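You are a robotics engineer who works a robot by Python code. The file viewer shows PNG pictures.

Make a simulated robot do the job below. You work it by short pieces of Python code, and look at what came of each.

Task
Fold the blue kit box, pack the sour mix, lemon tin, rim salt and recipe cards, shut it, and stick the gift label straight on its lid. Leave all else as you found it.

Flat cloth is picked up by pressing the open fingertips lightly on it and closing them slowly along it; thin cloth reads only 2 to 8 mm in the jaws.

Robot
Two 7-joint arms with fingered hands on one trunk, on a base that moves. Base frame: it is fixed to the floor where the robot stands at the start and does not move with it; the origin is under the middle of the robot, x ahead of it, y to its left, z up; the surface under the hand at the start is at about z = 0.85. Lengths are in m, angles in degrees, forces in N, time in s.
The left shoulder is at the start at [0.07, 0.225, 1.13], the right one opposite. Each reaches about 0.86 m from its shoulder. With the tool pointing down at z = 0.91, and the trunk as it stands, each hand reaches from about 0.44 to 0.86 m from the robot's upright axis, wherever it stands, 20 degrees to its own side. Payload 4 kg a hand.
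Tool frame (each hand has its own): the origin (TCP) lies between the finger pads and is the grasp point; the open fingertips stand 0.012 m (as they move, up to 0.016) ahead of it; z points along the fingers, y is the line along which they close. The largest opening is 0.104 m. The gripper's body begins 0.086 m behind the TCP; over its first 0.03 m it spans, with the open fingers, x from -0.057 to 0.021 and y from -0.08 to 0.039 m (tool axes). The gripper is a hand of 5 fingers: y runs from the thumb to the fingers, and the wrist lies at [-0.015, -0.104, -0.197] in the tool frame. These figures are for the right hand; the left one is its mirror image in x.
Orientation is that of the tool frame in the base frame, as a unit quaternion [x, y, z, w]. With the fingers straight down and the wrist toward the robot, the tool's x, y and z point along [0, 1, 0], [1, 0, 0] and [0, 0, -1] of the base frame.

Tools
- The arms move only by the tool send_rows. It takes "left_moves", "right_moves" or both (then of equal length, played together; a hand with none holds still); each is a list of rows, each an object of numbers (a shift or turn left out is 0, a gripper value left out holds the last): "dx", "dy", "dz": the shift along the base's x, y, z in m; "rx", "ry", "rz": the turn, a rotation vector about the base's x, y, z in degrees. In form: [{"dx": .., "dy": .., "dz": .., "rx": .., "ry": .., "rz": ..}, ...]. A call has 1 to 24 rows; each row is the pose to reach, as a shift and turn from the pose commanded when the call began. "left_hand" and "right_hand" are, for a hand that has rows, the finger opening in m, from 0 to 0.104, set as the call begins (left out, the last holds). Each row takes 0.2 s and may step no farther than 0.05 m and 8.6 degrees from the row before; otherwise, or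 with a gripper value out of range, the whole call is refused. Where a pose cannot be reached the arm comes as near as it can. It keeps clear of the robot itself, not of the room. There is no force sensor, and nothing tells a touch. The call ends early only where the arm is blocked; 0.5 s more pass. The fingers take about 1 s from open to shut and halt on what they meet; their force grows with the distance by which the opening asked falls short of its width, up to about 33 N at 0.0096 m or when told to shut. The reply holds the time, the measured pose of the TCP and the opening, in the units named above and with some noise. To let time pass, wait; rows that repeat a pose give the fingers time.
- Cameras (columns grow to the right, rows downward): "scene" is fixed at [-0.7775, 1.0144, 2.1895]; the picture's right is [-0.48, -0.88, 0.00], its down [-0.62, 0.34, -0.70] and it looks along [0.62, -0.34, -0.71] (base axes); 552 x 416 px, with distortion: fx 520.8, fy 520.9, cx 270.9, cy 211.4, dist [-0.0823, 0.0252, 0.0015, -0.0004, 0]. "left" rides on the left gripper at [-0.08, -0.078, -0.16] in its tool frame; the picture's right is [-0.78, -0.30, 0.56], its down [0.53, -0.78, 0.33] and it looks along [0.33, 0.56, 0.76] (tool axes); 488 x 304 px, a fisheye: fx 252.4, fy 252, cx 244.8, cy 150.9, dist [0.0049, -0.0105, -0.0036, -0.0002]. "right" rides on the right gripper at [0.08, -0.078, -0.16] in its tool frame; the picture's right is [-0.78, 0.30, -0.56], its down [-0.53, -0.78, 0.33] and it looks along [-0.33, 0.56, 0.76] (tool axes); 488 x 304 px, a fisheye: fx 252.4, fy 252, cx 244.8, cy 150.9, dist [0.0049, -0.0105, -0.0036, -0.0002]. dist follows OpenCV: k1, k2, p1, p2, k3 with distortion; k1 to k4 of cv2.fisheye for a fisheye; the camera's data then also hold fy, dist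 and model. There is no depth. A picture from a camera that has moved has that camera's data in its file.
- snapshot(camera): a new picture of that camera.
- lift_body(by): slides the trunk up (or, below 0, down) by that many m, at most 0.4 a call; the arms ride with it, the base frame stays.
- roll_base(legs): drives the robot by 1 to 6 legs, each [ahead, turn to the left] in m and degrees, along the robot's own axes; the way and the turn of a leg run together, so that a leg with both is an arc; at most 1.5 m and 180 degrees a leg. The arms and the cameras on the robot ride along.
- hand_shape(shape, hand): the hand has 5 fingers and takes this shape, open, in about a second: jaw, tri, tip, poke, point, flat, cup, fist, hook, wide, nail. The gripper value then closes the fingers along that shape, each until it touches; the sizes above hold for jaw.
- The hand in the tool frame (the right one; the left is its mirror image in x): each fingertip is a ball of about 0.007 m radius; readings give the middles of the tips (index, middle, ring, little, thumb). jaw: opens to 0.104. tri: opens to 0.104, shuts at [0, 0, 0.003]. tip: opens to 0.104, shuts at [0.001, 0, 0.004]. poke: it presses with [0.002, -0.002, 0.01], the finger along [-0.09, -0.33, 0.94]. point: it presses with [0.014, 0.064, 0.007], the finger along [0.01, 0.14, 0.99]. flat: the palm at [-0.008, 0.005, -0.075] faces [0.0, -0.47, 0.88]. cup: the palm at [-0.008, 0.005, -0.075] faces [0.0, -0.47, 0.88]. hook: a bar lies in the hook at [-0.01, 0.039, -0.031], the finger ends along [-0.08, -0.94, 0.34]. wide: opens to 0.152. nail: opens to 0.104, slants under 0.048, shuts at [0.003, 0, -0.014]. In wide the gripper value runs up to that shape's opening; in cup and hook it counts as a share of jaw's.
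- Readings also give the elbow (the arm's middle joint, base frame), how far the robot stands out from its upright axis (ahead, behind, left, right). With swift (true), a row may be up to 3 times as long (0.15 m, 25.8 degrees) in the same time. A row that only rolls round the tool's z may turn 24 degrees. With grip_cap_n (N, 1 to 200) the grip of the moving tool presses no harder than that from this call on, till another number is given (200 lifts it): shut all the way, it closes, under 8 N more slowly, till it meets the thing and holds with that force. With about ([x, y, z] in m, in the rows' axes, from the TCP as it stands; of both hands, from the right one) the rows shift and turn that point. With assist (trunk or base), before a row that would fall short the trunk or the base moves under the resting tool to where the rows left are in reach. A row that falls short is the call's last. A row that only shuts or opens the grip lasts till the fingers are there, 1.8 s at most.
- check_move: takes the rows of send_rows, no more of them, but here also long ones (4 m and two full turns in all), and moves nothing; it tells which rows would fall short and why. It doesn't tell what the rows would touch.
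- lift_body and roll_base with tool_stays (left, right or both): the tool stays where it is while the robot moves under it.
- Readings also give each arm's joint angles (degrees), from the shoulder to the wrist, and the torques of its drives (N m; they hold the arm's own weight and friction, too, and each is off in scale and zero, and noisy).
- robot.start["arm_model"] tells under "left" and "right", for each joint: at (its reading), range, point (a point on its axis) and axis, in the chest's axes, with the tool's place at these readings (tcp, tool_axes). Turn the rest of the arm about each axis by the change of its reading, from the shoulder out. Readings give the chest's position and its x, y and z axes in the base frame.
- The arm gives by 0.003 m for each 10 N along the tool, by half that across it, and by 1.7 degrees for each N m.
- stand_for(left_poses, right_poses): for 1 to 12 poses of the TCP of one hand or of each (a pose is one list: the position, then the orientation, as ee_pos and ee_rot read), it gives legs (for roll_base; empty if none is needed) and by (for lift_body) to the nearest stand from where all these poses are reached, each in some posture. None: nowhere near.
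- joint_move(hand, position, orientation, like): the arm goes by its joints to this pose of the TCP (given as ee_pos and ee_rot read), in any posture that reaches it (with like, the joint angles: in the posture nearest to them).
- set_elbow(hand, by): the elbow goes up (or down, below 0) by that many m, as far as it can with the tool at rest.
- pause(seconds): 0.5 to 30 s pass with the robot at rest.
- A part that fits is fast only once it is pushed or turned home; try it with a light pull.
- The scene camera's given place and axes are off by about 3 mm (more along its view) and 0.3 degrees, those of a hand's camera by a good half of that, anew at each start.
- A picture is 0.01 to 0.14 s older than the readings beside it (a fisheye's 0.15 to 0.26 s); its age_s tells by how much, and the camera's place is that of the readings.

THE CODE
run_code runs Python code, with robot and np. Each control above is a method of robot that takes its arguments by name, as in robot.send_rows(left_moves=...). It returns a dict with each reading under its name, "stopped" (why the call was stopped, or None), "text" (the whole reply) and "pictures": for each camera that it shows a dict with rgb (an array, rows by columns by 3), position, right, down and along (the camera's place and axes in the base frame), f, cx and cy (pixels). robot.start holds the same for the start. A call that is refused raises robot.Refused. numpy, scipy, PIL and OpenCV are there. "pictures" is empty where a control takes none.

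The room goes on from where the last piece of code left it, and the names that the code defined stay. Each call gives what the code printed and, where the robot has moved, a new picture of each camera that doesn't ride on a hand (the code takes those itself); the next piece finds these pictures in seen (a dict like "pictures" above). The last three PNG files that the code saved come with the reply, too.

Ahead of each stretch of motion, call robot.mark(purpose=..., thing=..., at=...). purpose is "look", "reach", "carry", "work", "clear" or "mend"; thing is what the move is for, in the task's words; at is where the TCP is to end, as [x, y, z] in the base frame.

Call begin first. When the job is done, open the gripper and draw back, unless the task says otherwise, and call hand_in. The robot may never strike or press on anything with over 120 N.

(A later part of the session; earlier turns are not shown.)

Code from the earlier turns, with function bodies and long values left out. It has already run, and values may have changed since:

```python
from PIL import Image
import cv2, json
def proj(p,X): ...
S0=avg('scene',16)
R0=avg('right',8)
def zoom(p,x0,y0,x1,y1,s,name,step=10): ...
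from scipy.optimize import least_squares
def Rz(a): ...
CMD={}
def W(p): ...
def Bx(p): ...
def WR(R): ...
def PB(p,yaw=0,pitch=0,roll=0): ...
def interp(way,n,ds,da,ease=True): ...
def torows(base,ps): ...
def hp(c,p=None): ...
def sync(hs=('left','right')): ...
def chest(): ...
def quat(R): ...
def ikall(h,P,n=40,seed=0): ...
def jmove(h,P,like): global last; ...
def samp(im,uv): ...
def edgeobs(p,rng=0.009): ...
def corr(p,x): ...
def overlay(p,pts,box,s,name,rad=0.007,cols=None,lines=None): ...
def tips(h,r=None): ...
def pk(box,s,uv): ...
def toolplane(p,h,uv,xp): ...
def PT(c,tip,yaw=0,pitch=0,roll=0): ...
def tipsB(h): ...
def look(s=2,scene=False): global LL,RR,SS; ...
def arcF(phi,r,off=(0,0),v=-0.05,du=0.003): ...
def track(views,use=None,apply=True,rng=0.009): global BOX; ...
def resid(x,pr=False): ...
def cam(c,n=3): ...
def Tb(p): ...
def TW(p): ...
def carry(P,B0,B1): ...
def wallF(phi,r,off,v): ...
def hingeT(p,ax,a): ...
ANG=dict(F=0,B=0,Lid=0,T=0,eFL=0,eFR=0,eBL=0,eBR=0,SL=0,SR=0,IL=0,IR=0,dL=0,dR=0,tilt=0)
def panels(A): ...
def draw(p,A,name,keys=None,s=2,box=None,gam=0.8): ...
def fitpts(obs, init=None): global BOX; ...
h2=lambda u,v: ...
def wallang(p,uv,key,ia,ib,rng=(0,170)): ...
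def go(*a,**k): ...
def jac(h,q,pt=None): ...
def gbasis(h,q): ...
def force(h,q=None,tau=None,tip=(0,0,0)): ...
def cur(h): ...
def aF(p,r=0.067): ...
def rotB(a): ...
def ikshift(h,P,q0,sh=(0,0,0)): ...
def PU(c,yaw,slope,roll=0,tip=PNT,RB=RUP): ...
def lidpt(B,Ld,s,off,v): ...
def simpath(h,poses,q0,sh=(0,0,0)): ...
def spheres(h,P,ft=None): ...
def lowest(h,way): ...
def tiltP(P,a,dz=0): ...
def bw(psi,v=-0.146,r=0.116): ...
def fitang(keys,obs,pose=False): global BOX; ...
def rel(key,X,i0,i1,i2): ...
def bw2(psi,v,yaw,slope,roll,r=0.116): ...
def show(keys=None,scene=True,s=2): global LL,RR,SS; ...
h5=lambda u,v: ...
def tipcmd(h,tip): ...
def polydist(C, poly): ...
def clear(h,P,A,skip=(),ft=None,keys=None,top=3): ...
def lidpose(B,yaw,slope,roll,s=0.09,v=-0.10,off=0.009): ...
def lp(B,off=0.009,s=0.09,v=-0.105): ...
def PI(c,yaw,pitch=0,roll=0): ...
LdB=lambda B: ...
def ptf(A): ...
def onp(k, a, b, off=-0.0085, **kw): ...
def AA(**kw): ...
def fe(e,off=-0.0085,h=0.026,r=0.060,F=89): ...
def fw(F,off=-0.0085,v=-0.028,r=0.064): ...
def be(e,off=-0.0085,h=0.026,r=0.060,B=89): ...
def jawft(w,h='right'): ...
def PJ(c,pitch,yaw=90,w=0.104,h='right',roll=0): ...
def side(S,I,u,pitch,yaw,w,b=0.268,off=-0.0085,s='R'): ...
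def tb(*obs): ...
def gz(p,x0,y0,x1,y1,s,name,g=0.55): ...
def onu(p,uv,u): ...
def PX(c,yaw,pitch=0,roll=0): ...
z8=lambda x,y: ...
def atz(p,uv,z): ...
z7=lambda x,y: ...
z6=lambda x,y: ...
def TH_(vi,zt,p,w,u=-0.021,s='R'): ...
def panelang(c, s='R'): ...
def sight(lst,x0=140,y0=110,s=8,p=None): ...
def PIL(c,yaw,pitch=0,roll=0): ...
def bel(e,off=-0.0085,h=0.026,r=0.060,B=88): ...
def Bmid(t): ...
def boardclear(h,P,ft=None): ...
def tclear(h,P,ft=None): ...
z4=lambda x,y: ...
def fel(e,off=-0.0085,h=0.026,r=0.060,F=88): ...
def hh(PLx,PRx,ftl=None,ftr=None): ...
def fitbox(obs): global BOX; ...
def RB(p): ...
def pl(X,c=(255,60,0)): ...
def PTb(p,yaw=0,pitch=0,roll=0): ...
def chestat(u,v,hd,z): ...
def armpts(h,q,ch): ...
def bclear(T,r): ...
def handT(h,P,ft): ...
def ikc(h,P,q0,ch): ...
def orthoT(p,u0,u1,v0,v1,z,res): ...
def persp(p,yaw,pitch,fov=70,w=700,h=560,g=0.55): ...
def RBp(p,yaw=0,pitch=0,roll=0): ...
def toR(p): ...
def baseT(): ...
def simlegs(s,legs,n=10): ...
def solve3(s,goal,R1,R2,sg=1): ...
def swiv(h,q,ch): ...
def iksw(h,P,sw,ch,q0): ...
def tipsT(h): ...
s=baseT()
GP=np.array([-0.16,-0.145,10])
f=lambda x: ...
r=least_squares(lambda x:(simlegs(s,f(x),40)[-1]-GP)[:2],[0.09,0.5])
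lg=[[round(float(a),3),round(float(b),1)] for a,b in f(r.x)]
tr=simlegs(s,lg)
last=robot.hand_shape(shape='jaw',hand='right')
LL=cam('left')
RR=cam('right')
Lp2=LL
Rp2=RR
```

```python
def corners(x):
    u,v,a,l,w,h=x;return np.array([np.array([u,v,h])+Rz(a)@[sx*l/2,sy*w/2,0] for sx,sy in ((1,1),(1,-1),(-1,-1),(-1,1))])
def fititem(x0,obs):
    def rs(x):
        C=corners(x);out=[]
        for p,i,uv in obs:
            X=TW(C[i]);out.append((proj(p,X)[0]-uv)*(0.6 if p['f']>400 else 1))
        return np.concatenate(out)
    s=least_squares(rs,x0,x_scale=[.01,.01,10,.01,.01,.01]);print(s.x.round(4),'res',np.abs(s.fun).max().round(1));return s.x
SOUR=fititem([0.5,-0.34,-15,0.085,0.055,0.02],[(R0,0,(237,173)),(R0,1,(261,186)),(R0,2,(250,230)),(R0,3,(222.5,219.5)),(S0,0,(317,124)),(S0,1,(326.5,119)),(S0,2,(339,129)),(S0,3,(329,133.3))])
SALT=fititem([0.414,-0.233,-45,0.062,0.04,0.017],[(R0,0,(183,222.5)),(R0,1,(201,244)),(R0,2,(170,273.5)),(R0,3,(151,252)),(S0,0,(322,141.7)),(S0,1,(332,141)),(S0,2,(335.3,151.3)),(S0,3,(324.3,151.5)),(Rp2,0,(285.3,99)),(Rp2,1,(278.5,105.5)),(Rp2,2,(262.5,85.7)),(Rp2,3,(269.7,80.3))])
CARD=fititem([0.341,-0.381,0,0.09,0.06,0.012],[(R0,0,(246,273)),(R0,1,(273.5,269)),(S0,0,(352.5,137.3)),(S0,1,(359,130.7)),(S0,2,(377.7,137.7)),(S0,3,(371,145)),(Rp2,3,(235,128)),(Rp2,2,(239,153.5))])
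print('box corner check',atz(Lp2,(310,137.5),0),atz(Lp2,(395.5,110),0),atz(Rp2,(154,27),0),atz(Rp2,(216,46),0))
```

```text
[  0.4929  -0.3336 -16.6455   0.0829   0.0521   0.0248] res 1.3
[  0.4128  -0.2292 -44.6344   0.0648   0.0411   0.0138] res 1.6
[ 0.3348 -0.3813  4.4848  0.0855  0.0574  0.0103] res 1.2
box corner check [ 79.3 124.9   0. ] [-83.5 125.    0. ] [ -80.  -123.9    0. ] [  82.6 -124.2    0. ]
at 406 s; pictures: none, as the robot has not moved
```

```python
def itempose(x,z,off=0.003):
    a=x[2];c=np.array([x[0],x[1],z])-off*Rz(a)@[1,0,0];return PTb(c,a+90)
def overlay(p,items,name,box=(140,60,380,304),s=4):
    x0,y0,x1,y1=box;im=np.ascontiguousarray(cv2.resize(np.clip(255*(p['rgb'][y0:y1,x0:x1]/255.)**0.75,0,255).astype(np.uint8),None,fx=s,fy=s,interpolation=cv2.INTER_CUBIC))
    for x in items:
        C=corners(x)
        for a,b in zip(C,np.roll(C,-1,0)):
            X=np.array([TW(a+(b-a)*t) for t in np.linspace(0,1,6)]);cv2.polylines(im,[np.round((proj(p,X)-[x0,y0]+.5)*s).astype(np.int32)],False,(255,0,0),1)
    Image.fromarray(im).save(name)
G=itempose(SOUR,0.016);G1=itempose(SOUR,0.055);G0=PTb((0.45,-0.36,0.12),72)
r=robot.check_move(right_moves=torows(CMD['right'],[G0,G1,G]));print(r['text'] if isinstance(r,dict) else r)
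go(right=[G0,G1],rw=0.08,quiet=True)
print(Tb(hp('right')[0]).round(4),last['right_joint angles'],Tb(np.array(last['right_elbow'])).round(3))
RR=cam('right');overlay(RR,[SOUR,SALT,CARD],'R.png',(60,40,380,304),3)
```

```text
every row is in reach
right fingertips at the last pose, as now bent (base frame): [[0.687, -0.026, 0.863], [0.704, -0.023, 0.862], [0.719, -0.021, 0.866], [0.736, -0.022, 0.885], [0.701, -0.142, 0.865]]
[ 0.4904 -0.3326  0.0567] [62.0, 43.3, -73.0, 57.9, 108.2, -56.7, -64.7] [ 0.188 -0.535  0.326]
at 412 s; pictures: scene, R.png
```

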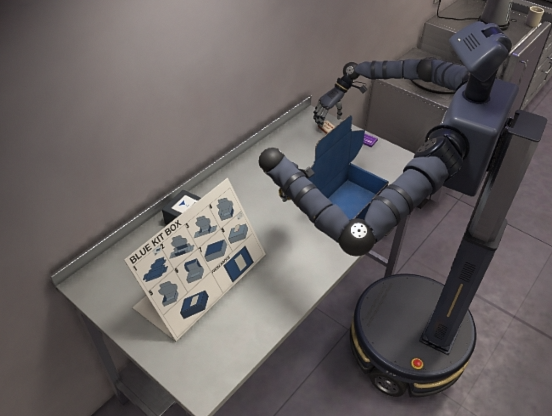

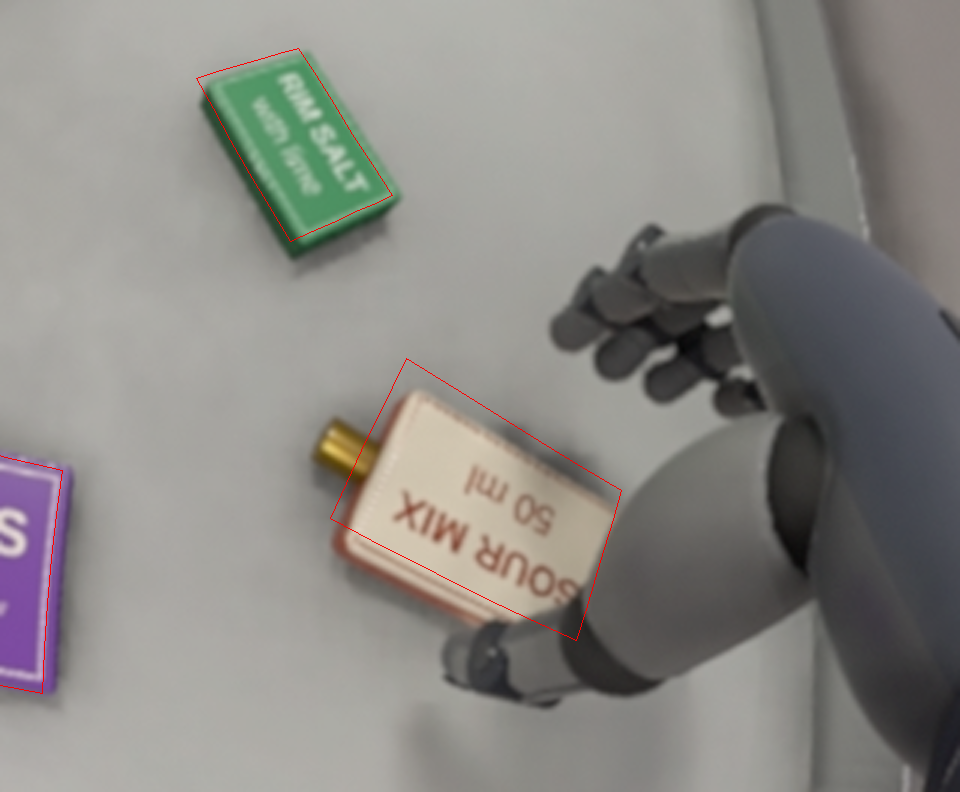

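```python
Rs1=RR
def h3(x,y): return (x/3+60-0.5,y/3+40-0.5)
SOUR=fititem(SOUR,[(R0,0,(237,173)),(R0,1,(261,186)),(R0,2,(250,230)),(R0,3,(222.5,219.5)),(S0,0,(317,124)),(S0,1,(326.5,119)),(S0,2,(339,129)),(S0,3,(329,133.3)),(RR,3,h3(412,385)),(RR,2,h3(339,545)),(RR,3,h3(412,385)),(RR,2,h3(339,545))])
SALT=fititem(SALT,[(R0,0,(183,222.5)),(R0,1,(201,244)),(R0,2,(170,273.5)),(R0,3,(151,252)),(Rp2,0,(285.3,99)),(Rp2,1,(278.5,105.5)),(Rp2,2,(262.5,85.7)),(Rp2,3,(269.7,80.3)),(RR,3,h3(305,50)),(RR,0,h3(401,195)),(RR,1,h3(300,247)),(RR,2,h3(203,82))])
CARD=fititem(CARD,[(R0,0,(246,273)),(R0,1,(273.5,269)),(S0,0,(352.5,137.3)),(S0,1,(359,130.7)),(S0,2,(377.7,137.7)),(S0,3,(371,145)),(Rp2,3,(235,128)),(Rp2,2,(239,153.5)),(RR,0,h3(73,468)),(RR,1,h3(57,690))])
overlay(RR,[SOUR,SALT,CARD],'R.png',(60,40,380,304),3)
```

```text
[  0.4965  -0.3384 -16.4009   0.0802   0.0527   0.0188] res 2.9
[  0.4146  -0.2292 -44.0009   0.0651   0.0413   0.0139] res 2.0
[ 0.3359 -0.3809  5.4676  0.0891  0.0568  0.0115] res 2.1
at 412 s; pictures: R.png
```

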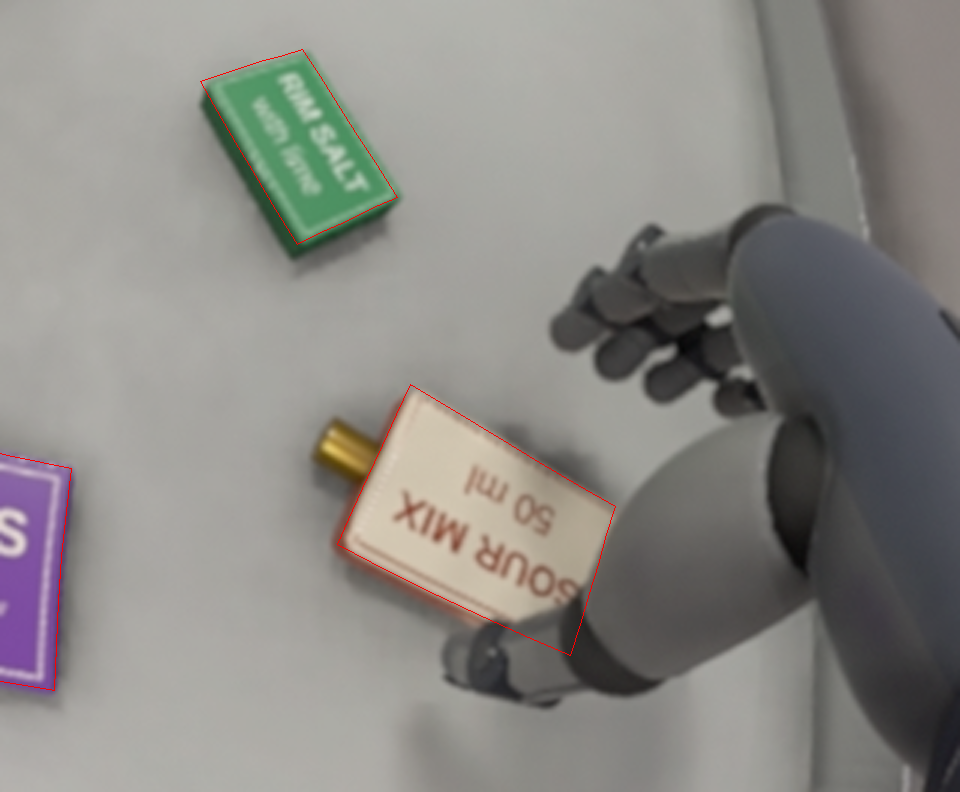

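```python
SOUR[1]-=0.0005
G=itempose(SOUR,0.013,0.005);G1=itempose(SOUR,0.04,0.005)
go(right=[G1,G],ds=0.018,quiet=True)
go(right=G,rw=0.0,grip_cap_n=15,quiet=True)
print(last['right_width'],tipsT('right'),force('right'))
RR=cam('right');gz(RR,140,100,340,300,4,'R.png',0.7)
ANG.update({'dR':12,'dL':0})
D=PB((-0.002,-0.047,0.0165),84);D1=PB((-0.002,-0.047,0.05),84);D2=PB((-0.008,-0.055,0.112),84);V1=PTb((0.47,-0.345,0.06),74);V2=PTb((0.27,-0.31,0.125),76);V3=PTb((0.16,-0.21,0.125),80)
way=[V1,V2,V3,D2,D1,D];q=last['right_joint angles'];ch=chest()
def armclear(h,q,A=None):
    T,r,el=armpts(h,q,chest());C=np.array([Bx(TW(t)) for t in T]);return min((round(1000*(polydist(C,poly)-r).min()),k) for k,poly in panels(A or ANG).items())
for P in interp([G]+way,16,0.045,8):
    q,e=iksw('right',P,-15,ch,q);print((Bx(P[0])*1000).round(),round(e,3),clear('right',P,ANG,top=1),armclear('right',q),q.round())
r=robot.check_move(right_moves=torows(CMD['right'],way));print(r['text'] if isinstance(r,dict) else r)
```

```text
0.0494 [[ 495.7 -307.1   10.6]
 [ 512.3 -312.1   11.2]
 [ 527.3 -316.6   13.5]
 [ 541.  -322.8   26.3]
 [ 481.9 -371.1   11.5]] [-0.9 -1.   3. ]
[ 300. -344.   43.] 0.0 [(218, 'cam', 'dR')] (270, 'dR') [ 55.  43. -61.  60. 100. -60. -65.]
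[ 277. -343.   65.] 0.0 [(210, 'cam', 'dR')] (273, 'dR') [ 52.  48. -59.  70.  98. -61. -59.]
[ 243. -336.   76.] 0.0 [(194, 'cam', 'dR')] (259, 'dR') [ 48.  53. -55.  81.  95. -60. -52.]
[ 206. -328.   88.] 0.0 [(162, 'iPIP', 'dR')] (240, 'dR') [ 42.  57. -51.  92.  92. -60. -46.]
[ 166. -320.  101.] 0.0 [(123, 'iPIP', 'dR')] (223, 'dR') [ 36.  60. -45. 103.  89. -60. -40.]
[ 124. -311.  115.] 0.0 [(86, 'iPIP', 'dR')] (211, 'dR') [ 28.  64. -39. 113.  85. -60. -34.]
[  83. -295.  125.] 0.0 [(51, 'iPIP', 'dR')] (199, 'dR') [ 22.  65. -35. 123.  81. -60. -28.]
[  47. -261.  125.] 0.0 [(18, 'iPIP', 'dR')] (173, 'dR') [ 24.  64. -41. 130.  75. -59. -19.]
[  12. -227.  125.] 0.0 [(17, 'lPIP', 'dR')] (154, 'dR') [ 30.  63. -51. 136.  67. -58.  -9.]
[ -13. -191.  124.] 0.0 [(25, 'lMCP', 'dR')] (139, 'dR') [ 40.  59. -65. 139.  58. -58.   2.]
[ -12. -146.  120.] 0.0 [(28, 'index', 'IR')] (109, 'dR') [ 51.  50. -77. 135.  55. -58.  10.]
[ -10. -103.  116.] 0.0 [(27, 'thumb', 'SR')] (90, 'dR') [ 57.  41. -84. 131.  53. -58.  15.]
[ -8. -64. 113.] 0.0 [(28, 'thumb', 'IR')] (67, 'T') [ 61.  34. -87. 126.  52. -57.  17.]
[ -5. -51.  84.] 0.0 [(24, 'thumb', 'IR')] (56, 'T') [ 59.  31. -90. 122.  49. -54.  16.]
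[ -2. -47.  50.] 0.0 [(22, 'tMCP', 'IR')] (35, 'dR') [ 57.  30. -92. 117.  47. -50.  15.]
[ -2. -47.  16.] 0.0 [(2, 'index', 'base')] (25, 'dR') [ 54.  29. -94. 113.  44. -47.  14.]
every row is in reach
right fingertips at the last pose, as now bent (base frame): [[0.282, 0.09, 0.862], [0.298, 0.095, 0.862], [0.313, 0.099, 0.866], [0.329, 0.101, 0.878], [0.305, 0.028, 0.863]]
at 414 s; pictures: scene, R.png
```

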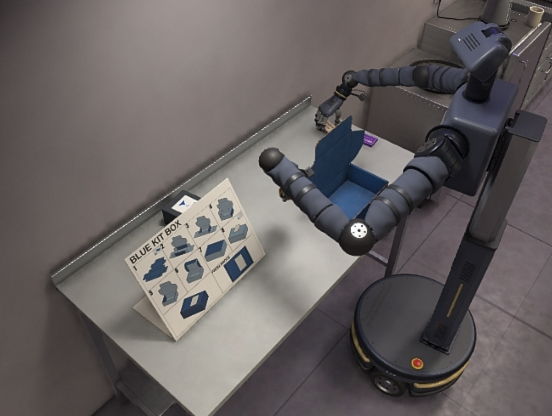

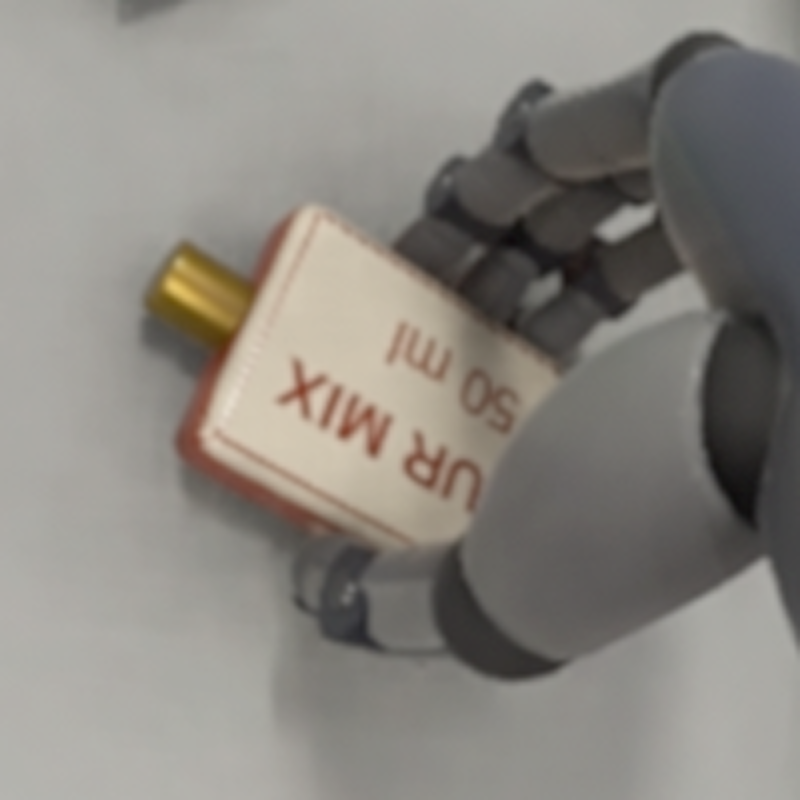

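```python
zg=Tb(hp('right')[0])[2];print(zg)
V2=PTb((0.25,-0.335,0.125),76);V3=PTb((0.148,-0.225,0.125),80)
Dm=PB((-0.002,-0.047,0.024),84);way=[V1,V2,V3,D2,D1,Dm]
print(min(clear('right',P,ANG,top=1)[0] for P in interp([G]+way[:4],30,0.045,8)))
robot.mark(purpose='carry',thing='sour mix',at=list(D[0]))
go(right=way,ds=0.04)
print(last['right_width'],tipsB('right'),force('right'))
show(scene=False)
```

```text
0.014496098628531849
(23, 'thumb', 'IR')
left box [ 69.  281.1 238.4] ypr [-72.6   0.2  -0.1] err [ 0.2  0.1 -0.2] 0.0deg w 0.0457 jaw q [ 42  71 -31  97 110 -86 -59] elb [-248.  423.  362.]
right box [ -0.7 -46.4  24.5] ypr [84.2 -0.  -0.3] err [1.3 0.6 0.5] 0.3deg w 0.0476 jaw q [ 49  30 -88 114  45 -51   9] elb [  -5. -463.  245.]
0.0476 [[ -3.5 -15.4  20.5]
 [ 13.7 -17.2  21.2]
 [ 30.4 -18.6  24.1]
 [ 44.8 -23.4  36. ]
 [ -4.  -80.6  21.5]] [ 0.5 -1.3  3.4]
at 419 s; pictures: scene, L.png, R.png
```

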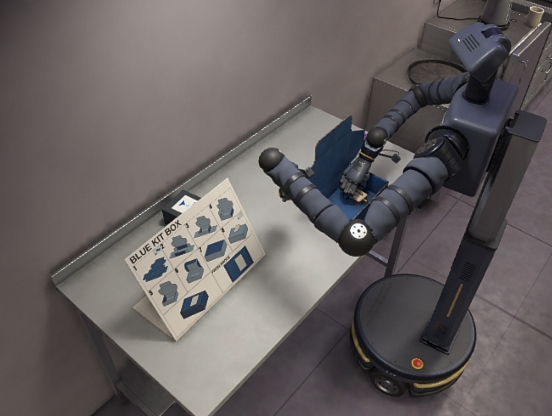

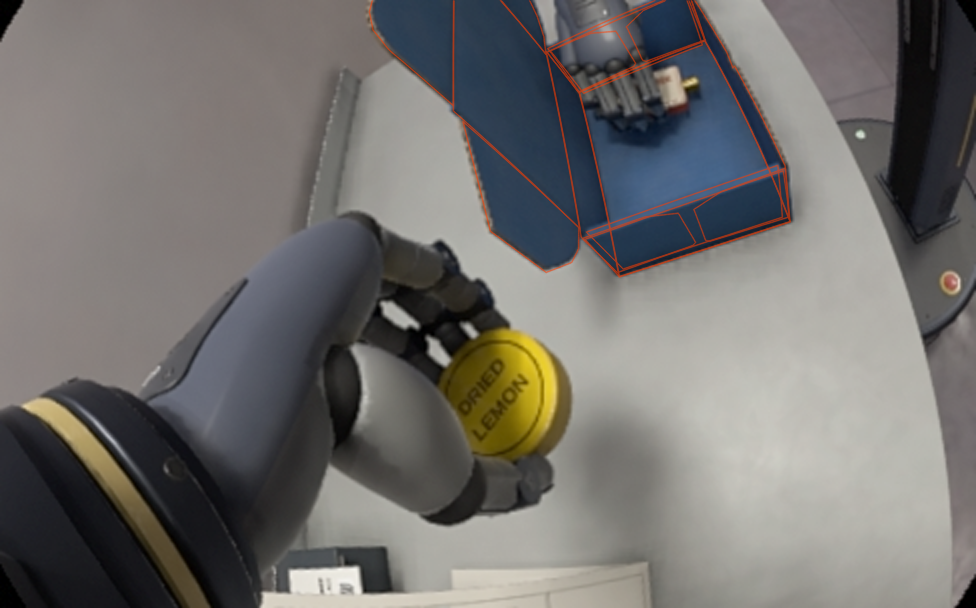

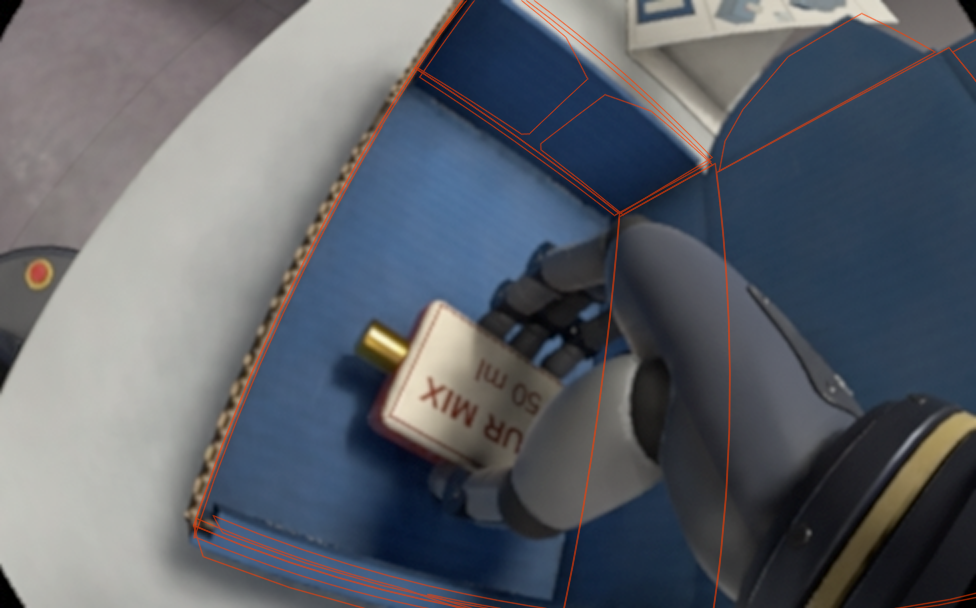

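```python
D=PB((-0.002,-0.052,0.0162),85)
go(right=D,ds=0.008,quiet=True);print(Bx(hp('right')[0]),force('right'))
robot.mark(purpose='clear',thing='sour mix',at=list(W((-0.008,-0.055,0.112))))
go(right=D,rw=0.066,quiet=True)
go(right=[PB((-0.003,-0.052,0.05),85),PB((-0.008,-0.057,0.112),84)],ds=0.035,quiet=True)
show(scene=False)
```

```text
[-0.0015 -0.0527  0.0162] [ 1.4 -0.4 -0.4]
at 422 s; pictures: scene, L.png, R.png
```

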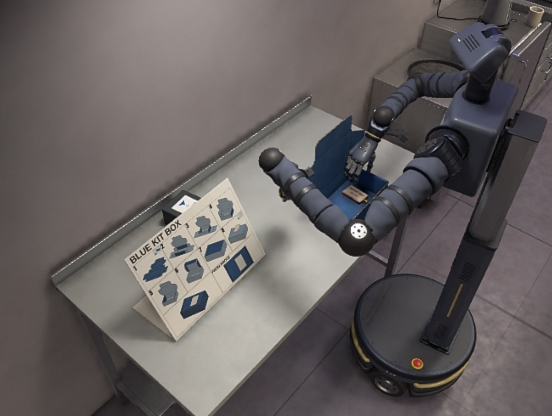

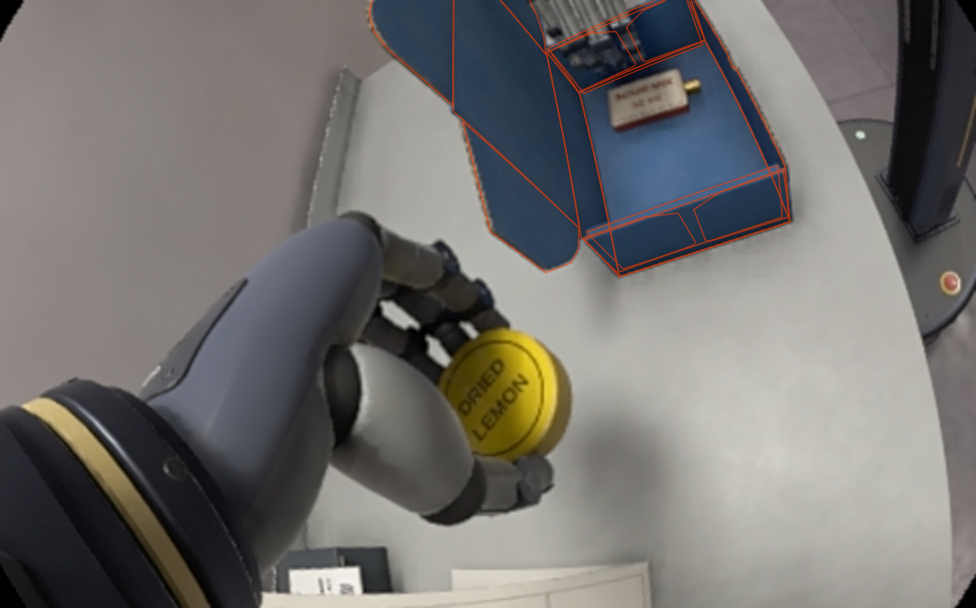

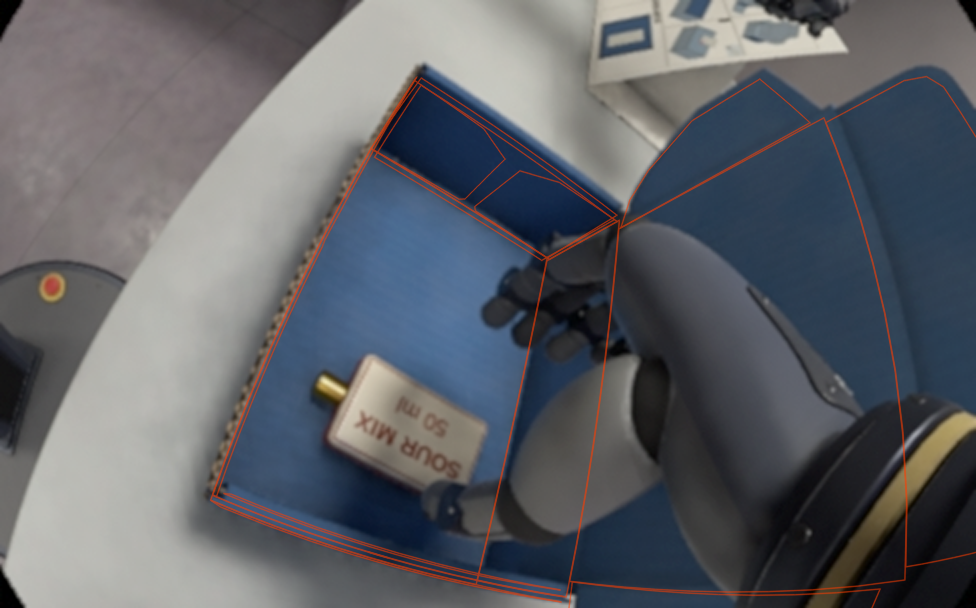

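```python
RR=cam('right')
print('sour',[atz(RR,uv,0.021) for uv in ((185.5,176),(244,212),(162.5,220.5))],atz(RR,(160,192),0.012))
print('flap',Tb(W(panels(ANG)['dR'][3])).round(3),Tb(W(panels(ANG)['dR'][4])).round(3))
GS=itempose(SALT,0.012,0.012);GS1=itempose(SALT,0.045,0.012)
wr=[V3,PTb((0.26,-0.345,0.115),70),PTb((0.40,-0.29,0.085),52),GS1]
DT=PB((-0.036,0.056,0.0165),-86)
wl=[PB((-0.005,0.25,0.19),-76),PB((-0.03,0.15,0.125),-82),PB((-0.036,0.062,0.108),-86),PB((-0.036,0.056,0.07),-86),PB((-0.036,0.056,0.024),-86)]
ql=last['left_joint angles'];qr=last['right_joint angles']
for Pl,Pr in zip(interp([CMD['left']]+wl,16,0.04,8),interp([CMD['right']]+wr,16,0.04,8)):
    ql,e=iksw('left',Pl,-25,ch,ql);qr,e2=iksw('right',Pr,-15,ch,qr)
    print((Bx(Pl[0])*1000).round(),round(e,3),clear('left',Pl,ANG,top=1),armclear('left',ql),'|',(Bx(Pr[0])*1000).round(),clear('right',Pr,ANG,top=1),armclear('right',qr),hh(Pl,Pr)[0])
print(clear('right',GS,ANG))
go(left=wl,right=wr,check=True);
```

```text
sour [array([-30.3, -20.3,  21. ]), array([ 52. , -30.8,  21. ]), array([-37.8, -75.7,  21. ])] [-48.7 -46.4  12. ]
flap [ 0.245 -0.187  0.147] [ 0.247 -0.187  0.207]
[ 53. 274. 228.] 0.0 [(63, 'middle', 'dL')] (249, 'dL') | [-11. -85. 114.] [(23, 'thumb', 'SR')] (82, 'T') 265
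[ 37. 268. 218.] 0.0 [(50, 'little', 'dL')] (240, 'dL') | [ -15. -114.  117.] [(36, 'thumb', 'SR')] (94, 'dR') 277
[ 20. 260. 206.] 0.0 [(41, 'little', 'dL')] (231, 'dL') | [ -18. -145.  119.] [(29, 'middle', 'IR')] (110, 'dR') 292
[  1. 253. 194.] 0.0 [(42, 'little', 'dL')] (223, 'dL') | [ -22. -179.  122.] [(32, 'index', 'SR')] (132, 'dR') 311
[ -9. 236. 181.] 0.0 [(40, 'little', 'dL')] (207, 'dL') | [ -26. -215.  125.] [(39, 'lPIP', 'dR')] (156, 'dR') 326
[-14. 214. 166.] 0.0 [(41, 'little', 'dL')] (186, 'dL') | [  -2. -244.  123.] [(32, 'little', 'dR')] (171, 'dR') 331
[-20. 191. 151.] 0.0 [(47, 'lPIP', 'dL')] (164, 'dL') | [  25. -274.  120.] [(42, 'iPIP', 'dR')] (186, 'dR') 341
[-26. 167. 136.] 0.0 [(45, 'index', 'SL')] (144, 'dL') | [  52. -305.  118.] [(59, 'iPIP', 'dR')] (206, 'dR') 354
[-31. 142. 123.] 0.0 [(31, 'index', 'IL')] (127, 'dL') | [  79. -336.  115.] [(93, 'iPIP', 'dR')] (230, 'dR') 370
[-32. 114. 118.] 0.0 [(33, 'thumb', 'SL')] (115, 'dL') | [ 115. -328.  108.] [(102, 'iPIP', 'dR')] (217, 'dR') 354
[-34.  88. 113.] 0.0 [(21, 'thumb', 'IL')] (99, 'T') | [ 151. -315.  100.] [(120, 'iMCP', 'dR')] (203, 'dR') 336
[-36.  63. 108.] 0.0 [(24, 'thumb', 'IL')] (86, 'T') | [ 184. -303.   93.] [(125, 'cam', 'dR')] (192, 'dR') 326
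[-36.  59.  86.] 0.0 [(17, 'thumb', 'IL')] (83, 'T') | [ 215. -292.   87.] [(106, 'cam', 'dR')] (185, 'dR') 323
[-36.  56.  64.] 0.0 [(19, 'thumb', 'IL')] (77, 'dL') | [ 226. -270.   74.] [(78, 'cam', 'dR')] (162, 'dR') 305
[-36.  56.  44.] 0.0 [(12, 'tMCP', 'IL')] (71, 'dL') | [ 229. -245.   59.] [(48, 'cam', 'dR')] (135, 'dR') 281
[-36.  56.  24.] 0.0 [(1, 'tMCP', 'IL')] (69, 'dL') | [ 232. -220.   45.] [(24, 'cam', 'dR')] (110, 'dR') 258
[(24, 'cam', 'dR'), (78, 'cam', 'Lid'), (95, 'cam', 'T')]
15 rows; every row is in reach
left fingertips at the last pose, as now bent (base frame): [[0.232, 0.117, 0.87], [0.247, 0.125, 0.87], [0.258, 0.137, 0.874], [0.281, 0.125, 0.886], [0.208, 0.176, 0.871]]
right fingertips at the last pose, as now bent (base frame): [[0.589, 0.031, 0.891], [0.604, 0.025, 0.891], [0.62, 0.019, 0.895], [0.634, 0.014, 0.907], [0.562, -0.046, 0.892]]
at 422 s; pictures: scene
```

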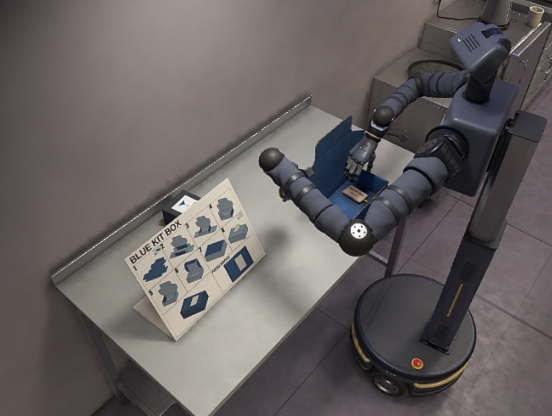

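```python
DT=PB((-0.036,0.052,0.0162),-86)
wl=wl[:2]+[PB((-0.036,0.058,0.108),-86),PB((-0.036,0.052,0.07),-86),PB((-0.036,0.052,0.024),-86)]
robot.mark(purpose='carry',thing='lemon tin',at=list(DT[0]))
go(left=wl,right=wr,ds=0.038)
print(tipsB('left'),force('left'))
LL=cam('left');RR=cam('right');draw(LL,ANG,'L.png');overlay(RR,[SALT,CARD],'R.png',(60,40,380,304),3)
```

```text
left box [-35.9  52.9  23.2] ypr [-85.8   0.1   0.3] err [ 0.1  0.9 -0.8] 0.4deg w 0.0457 jaw q [ 19  54 -50 120  74 -60 -48] elb [-253.  367.  251.]
right box [ 232.7 -219.8   45.7] ypr [44.3 -0.2  0.2] err [1.  0.3 0.7] 0.3deg w 0.0654 jaw q [ 57  47 -79  95  57 -43  16] elb [ -18. -544.  313.]
[[-39.7  24.9  19.1]
 [-22.6  25.8  19.5]
 [ -7.2  32.3  23.2]
 [  9.9  12.9  35.8]
 [-38.   88.   19.6]] [-0.7 -0.7  0.9]
at 426 s; pictures: scene, L.png, R.png
```

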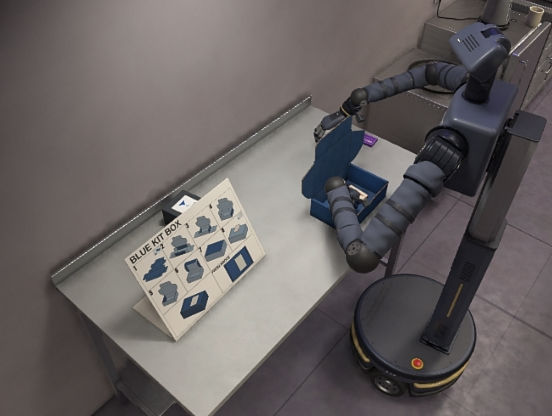

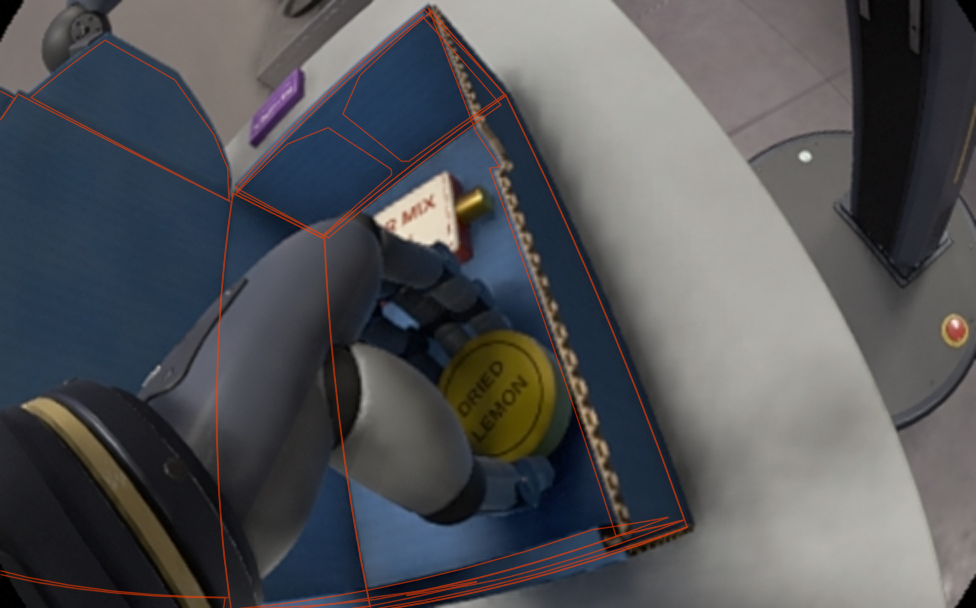

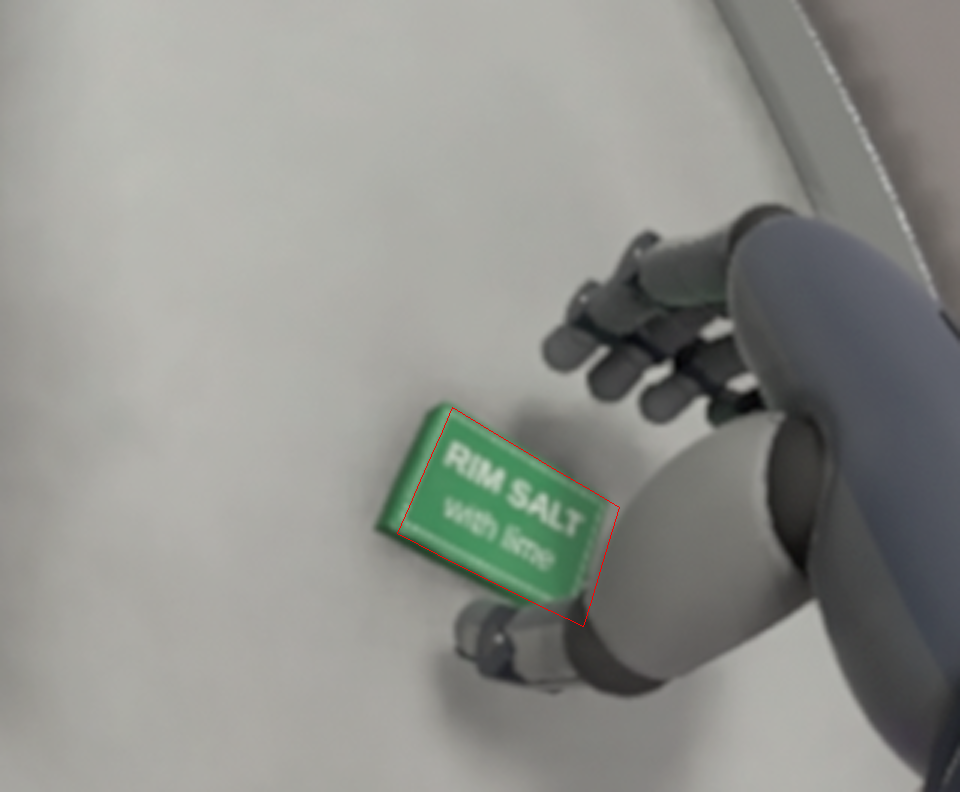

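```python
GS=itempose(SALT,0.0122,0.0145);DT=PB((-0.036,0.052,0.0165),-86)
go(left=DT,right=GS,ds=0.016,quiet=True);print(Bx(hp('left')[0]),force('left'),Tb(hp('right')[0]))
robot.mark(purpose='reach',thing='rim salt',at=list(GS[0]))
go(left=DT,right=GS,lw=0.068,rw=0.0,grip_cap_n=15,quiet=True)
print(last['right_width'],tipsT('right'),force('right'),tipsB('left'))
LL=cam('left');RR=cam('right');draw(LL,ANG,'L.png');gz(RR,140,100,340,300,4,'R.png',0.7)
```

```text
[-0.038  0.052  0.016] [-0.9 -1.3  0.2] [ 0.4044 -0.2194  0.012 ]
0.0347 [[ 417.1 -197.7    8.8]
 [ 428.6 -209.5    8. ]
 [ 441.5 -221.1   13.2]
 [ 449.5 -233.8   23.8]
 [ 384.7 -238.1    8.7]] [-0.6 -1.7  2.7] [[-41.3  10.8  12.2]
 [-24.7  11.7  12.2]
 [ -8.6  12.9  16.1]
 [  8.2  11.5  29.5]
 [-40.7  94.1  13. ]]
at 429 s; pictures: scene, L.png, R.png
```

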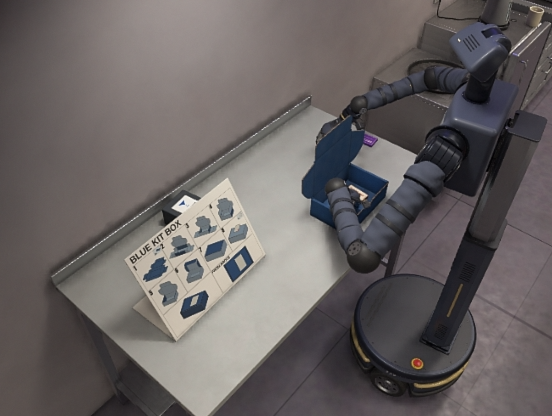

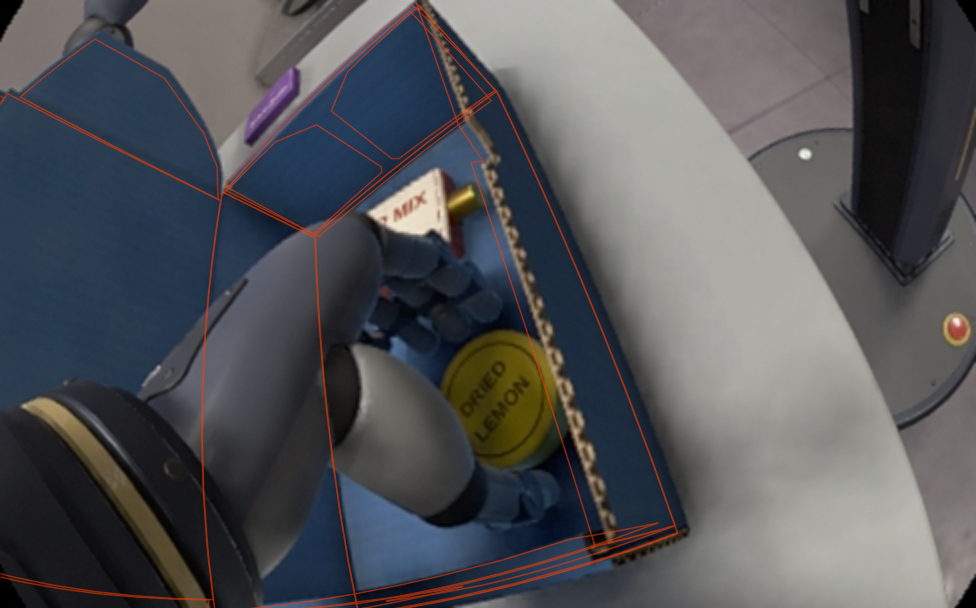

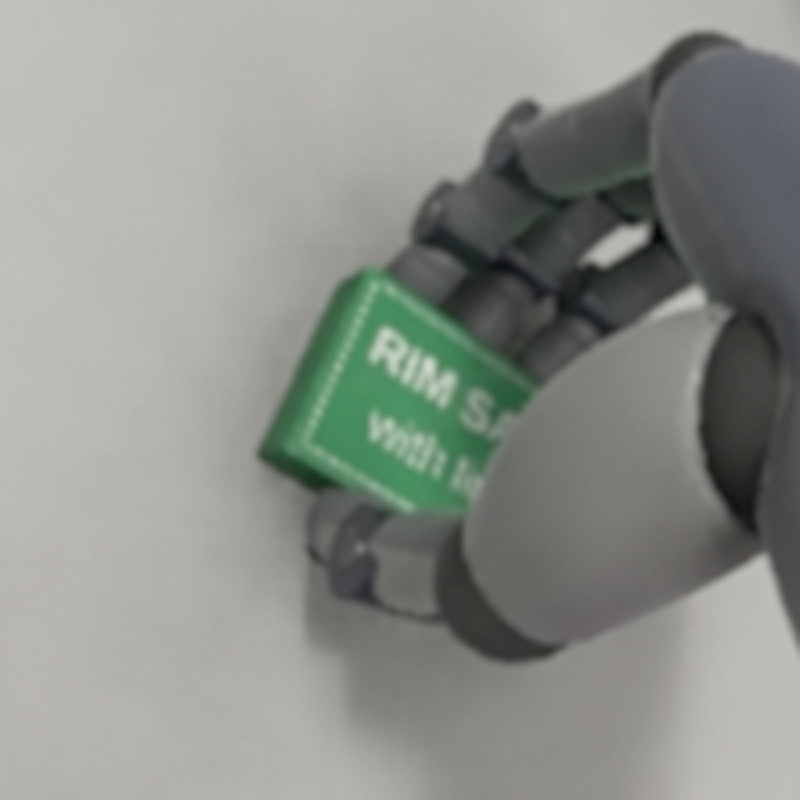

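```python
zg=Tb(hp('right')[0])[2];print(zg)
wl=[PB((-0.036,0.050,0.07),-86),PB((-0.036,0.054,0.112),-86),PB((-0.03,0.15,0.125),-82),PB((-0.02,0.27,0.15),-78)]
wr=[itempose(SALT,0.045,0.0145),PTb((0.40,-0.29,0.085),52),PTb((0.26,-0.345,0.115),70),V3,PB((-0.005,-0.06,0.118),86),PB((0.01,0.016,0.09),88)]
o=[(clear('left',Pl,ANG,top=1)[0],clear('right',Pr,ANG,top=1)[0],hh(Pl,Pr)[0]) for Pl,Pr in zip(interp([CMD['left']]+wl,30,0.04,8),interp([CMD['right']]+wr,30,0.04,8))]
print(min(x[0] for x in o),min(x[1] for x in o),min(x[2] for x in o))
robot.mark(purpose='carry',thing='rim salt',at=list(W((0.012,0.018,0.015))))
go(left=wl,right=wr,ds=0.042)
print(last['right_width'],tipsB('right'))
show(scene=False)
```

```text
0.012250241546066907
(5, 'tMCP', 'IL') (17, 'lMCP', 'Lid') 137
left box [-21.  269.3 149.4] ypr [-77.9   0.1   0. ] err [-1.  -0.7 -0.6] 0.2deg w 0.0692 jaw q [ 16  89 -32 110 121 -62 -77] elb [-322.  433.  428.]
right box [ 9.7 15.8 90.5] ypr [88.  -0.2  0.3] err [-0.3 -0.2  0.5] 0.4deg w 0.0344 jaw q [ 58  19 -85 110  55 -58   9] elb [  33. -401.  274.]
0.0344 [[  4.8  40.3  87. ]
 [ 21.3  39.3  86.2]
 [ 37.3  38.3  89.8]
 [ 53.1  33.7 102.7]
 [  9.  -11.8  87.7]]
at 434 s; pictures: scene, L.png, R.png
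```

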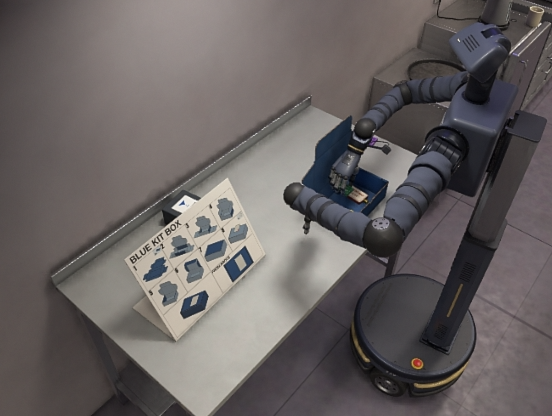

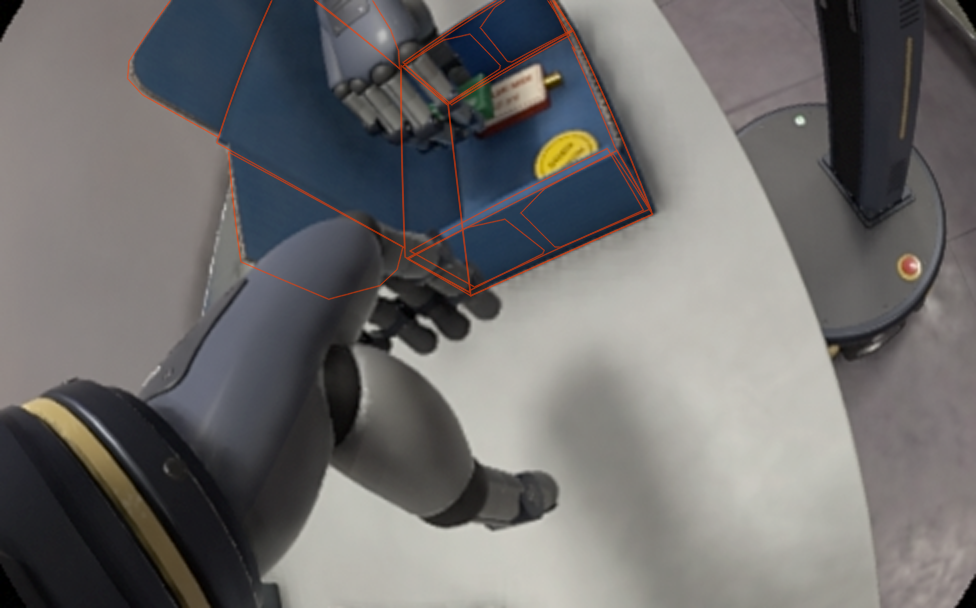

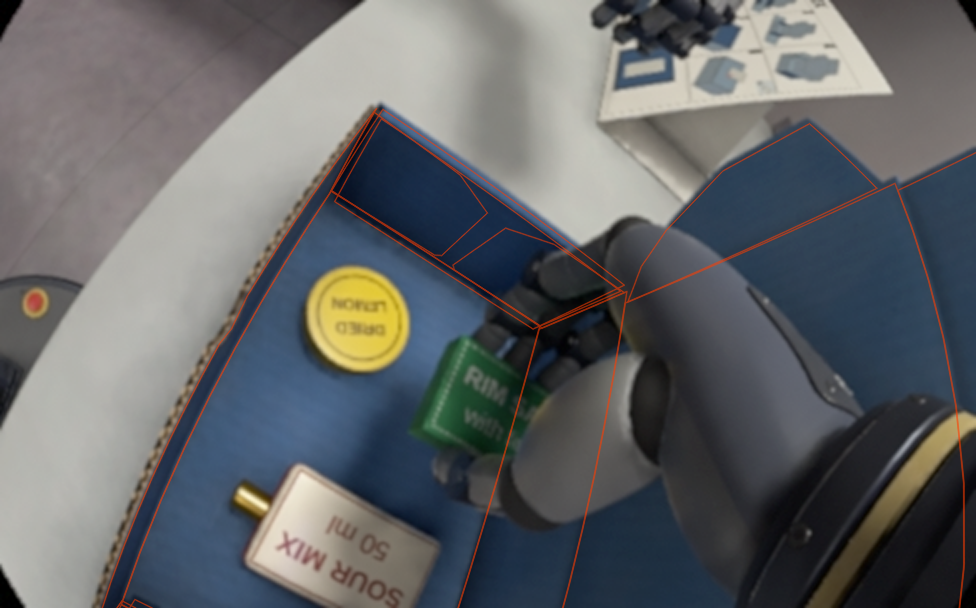

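```python
print('tin',atz(RR,(179,159),0.0175),'sour',atz(RR,(148.5,230.5),0.021),atz(RR,(220.5,272),0.021))
zt=Bx(hp('right')[0])[2]+0.002
print('salt near corners',atz(RR,(232,168),zt),atz(RR,(212,215),zt))
Dz=PB((0.010,0.019,0.0152),89);print(clear('right',Dz,ANG),armclear('right',iksw('right',Dz,-15,ch,last['right_joint angles'])[0]))
```

```text
tin [-33.2  54.5  17.5] sour [-32.1 -24.7  21. ] [ 49.3 -34.4  21. ]
salt near corners [-6.5 34.3 92.5] [-8.8 -6.3 92.5]
[(1, 'index', 'base'), (1, 'middle', 'base'), (2, 'thumb', 'base')] (5, 'dR')
at 434 s; pictures: none, as the robot has not moved
```

```python
Dz=PB((0.010,0.015,0.0147),84)
go(right=[PB((0.010,0.015,0.05),84),Dz],ds=0.02,quiet=True);print(Bx(hp('right')[0]),force('right'),armclear('right',last['right_joint angles']))
robot.mark(purpose='clear',thing='rim salt',at=list(W((0.0,0.0,0.11))))
go(right=Dz,rw=0.051,quiet=True)
go(right=[PB((0.009,0.014,0.05),84),PB((-0.002,-0.02,0.112),84)],ds=0.035,quiet=True)
show(scene=False)
```

```text
[0.0107 0.0148 0.0158] [ 0.9 -1.8  1.2] (14, 'dR')
at 438 s; pictures: scene, L.png, R.png
```

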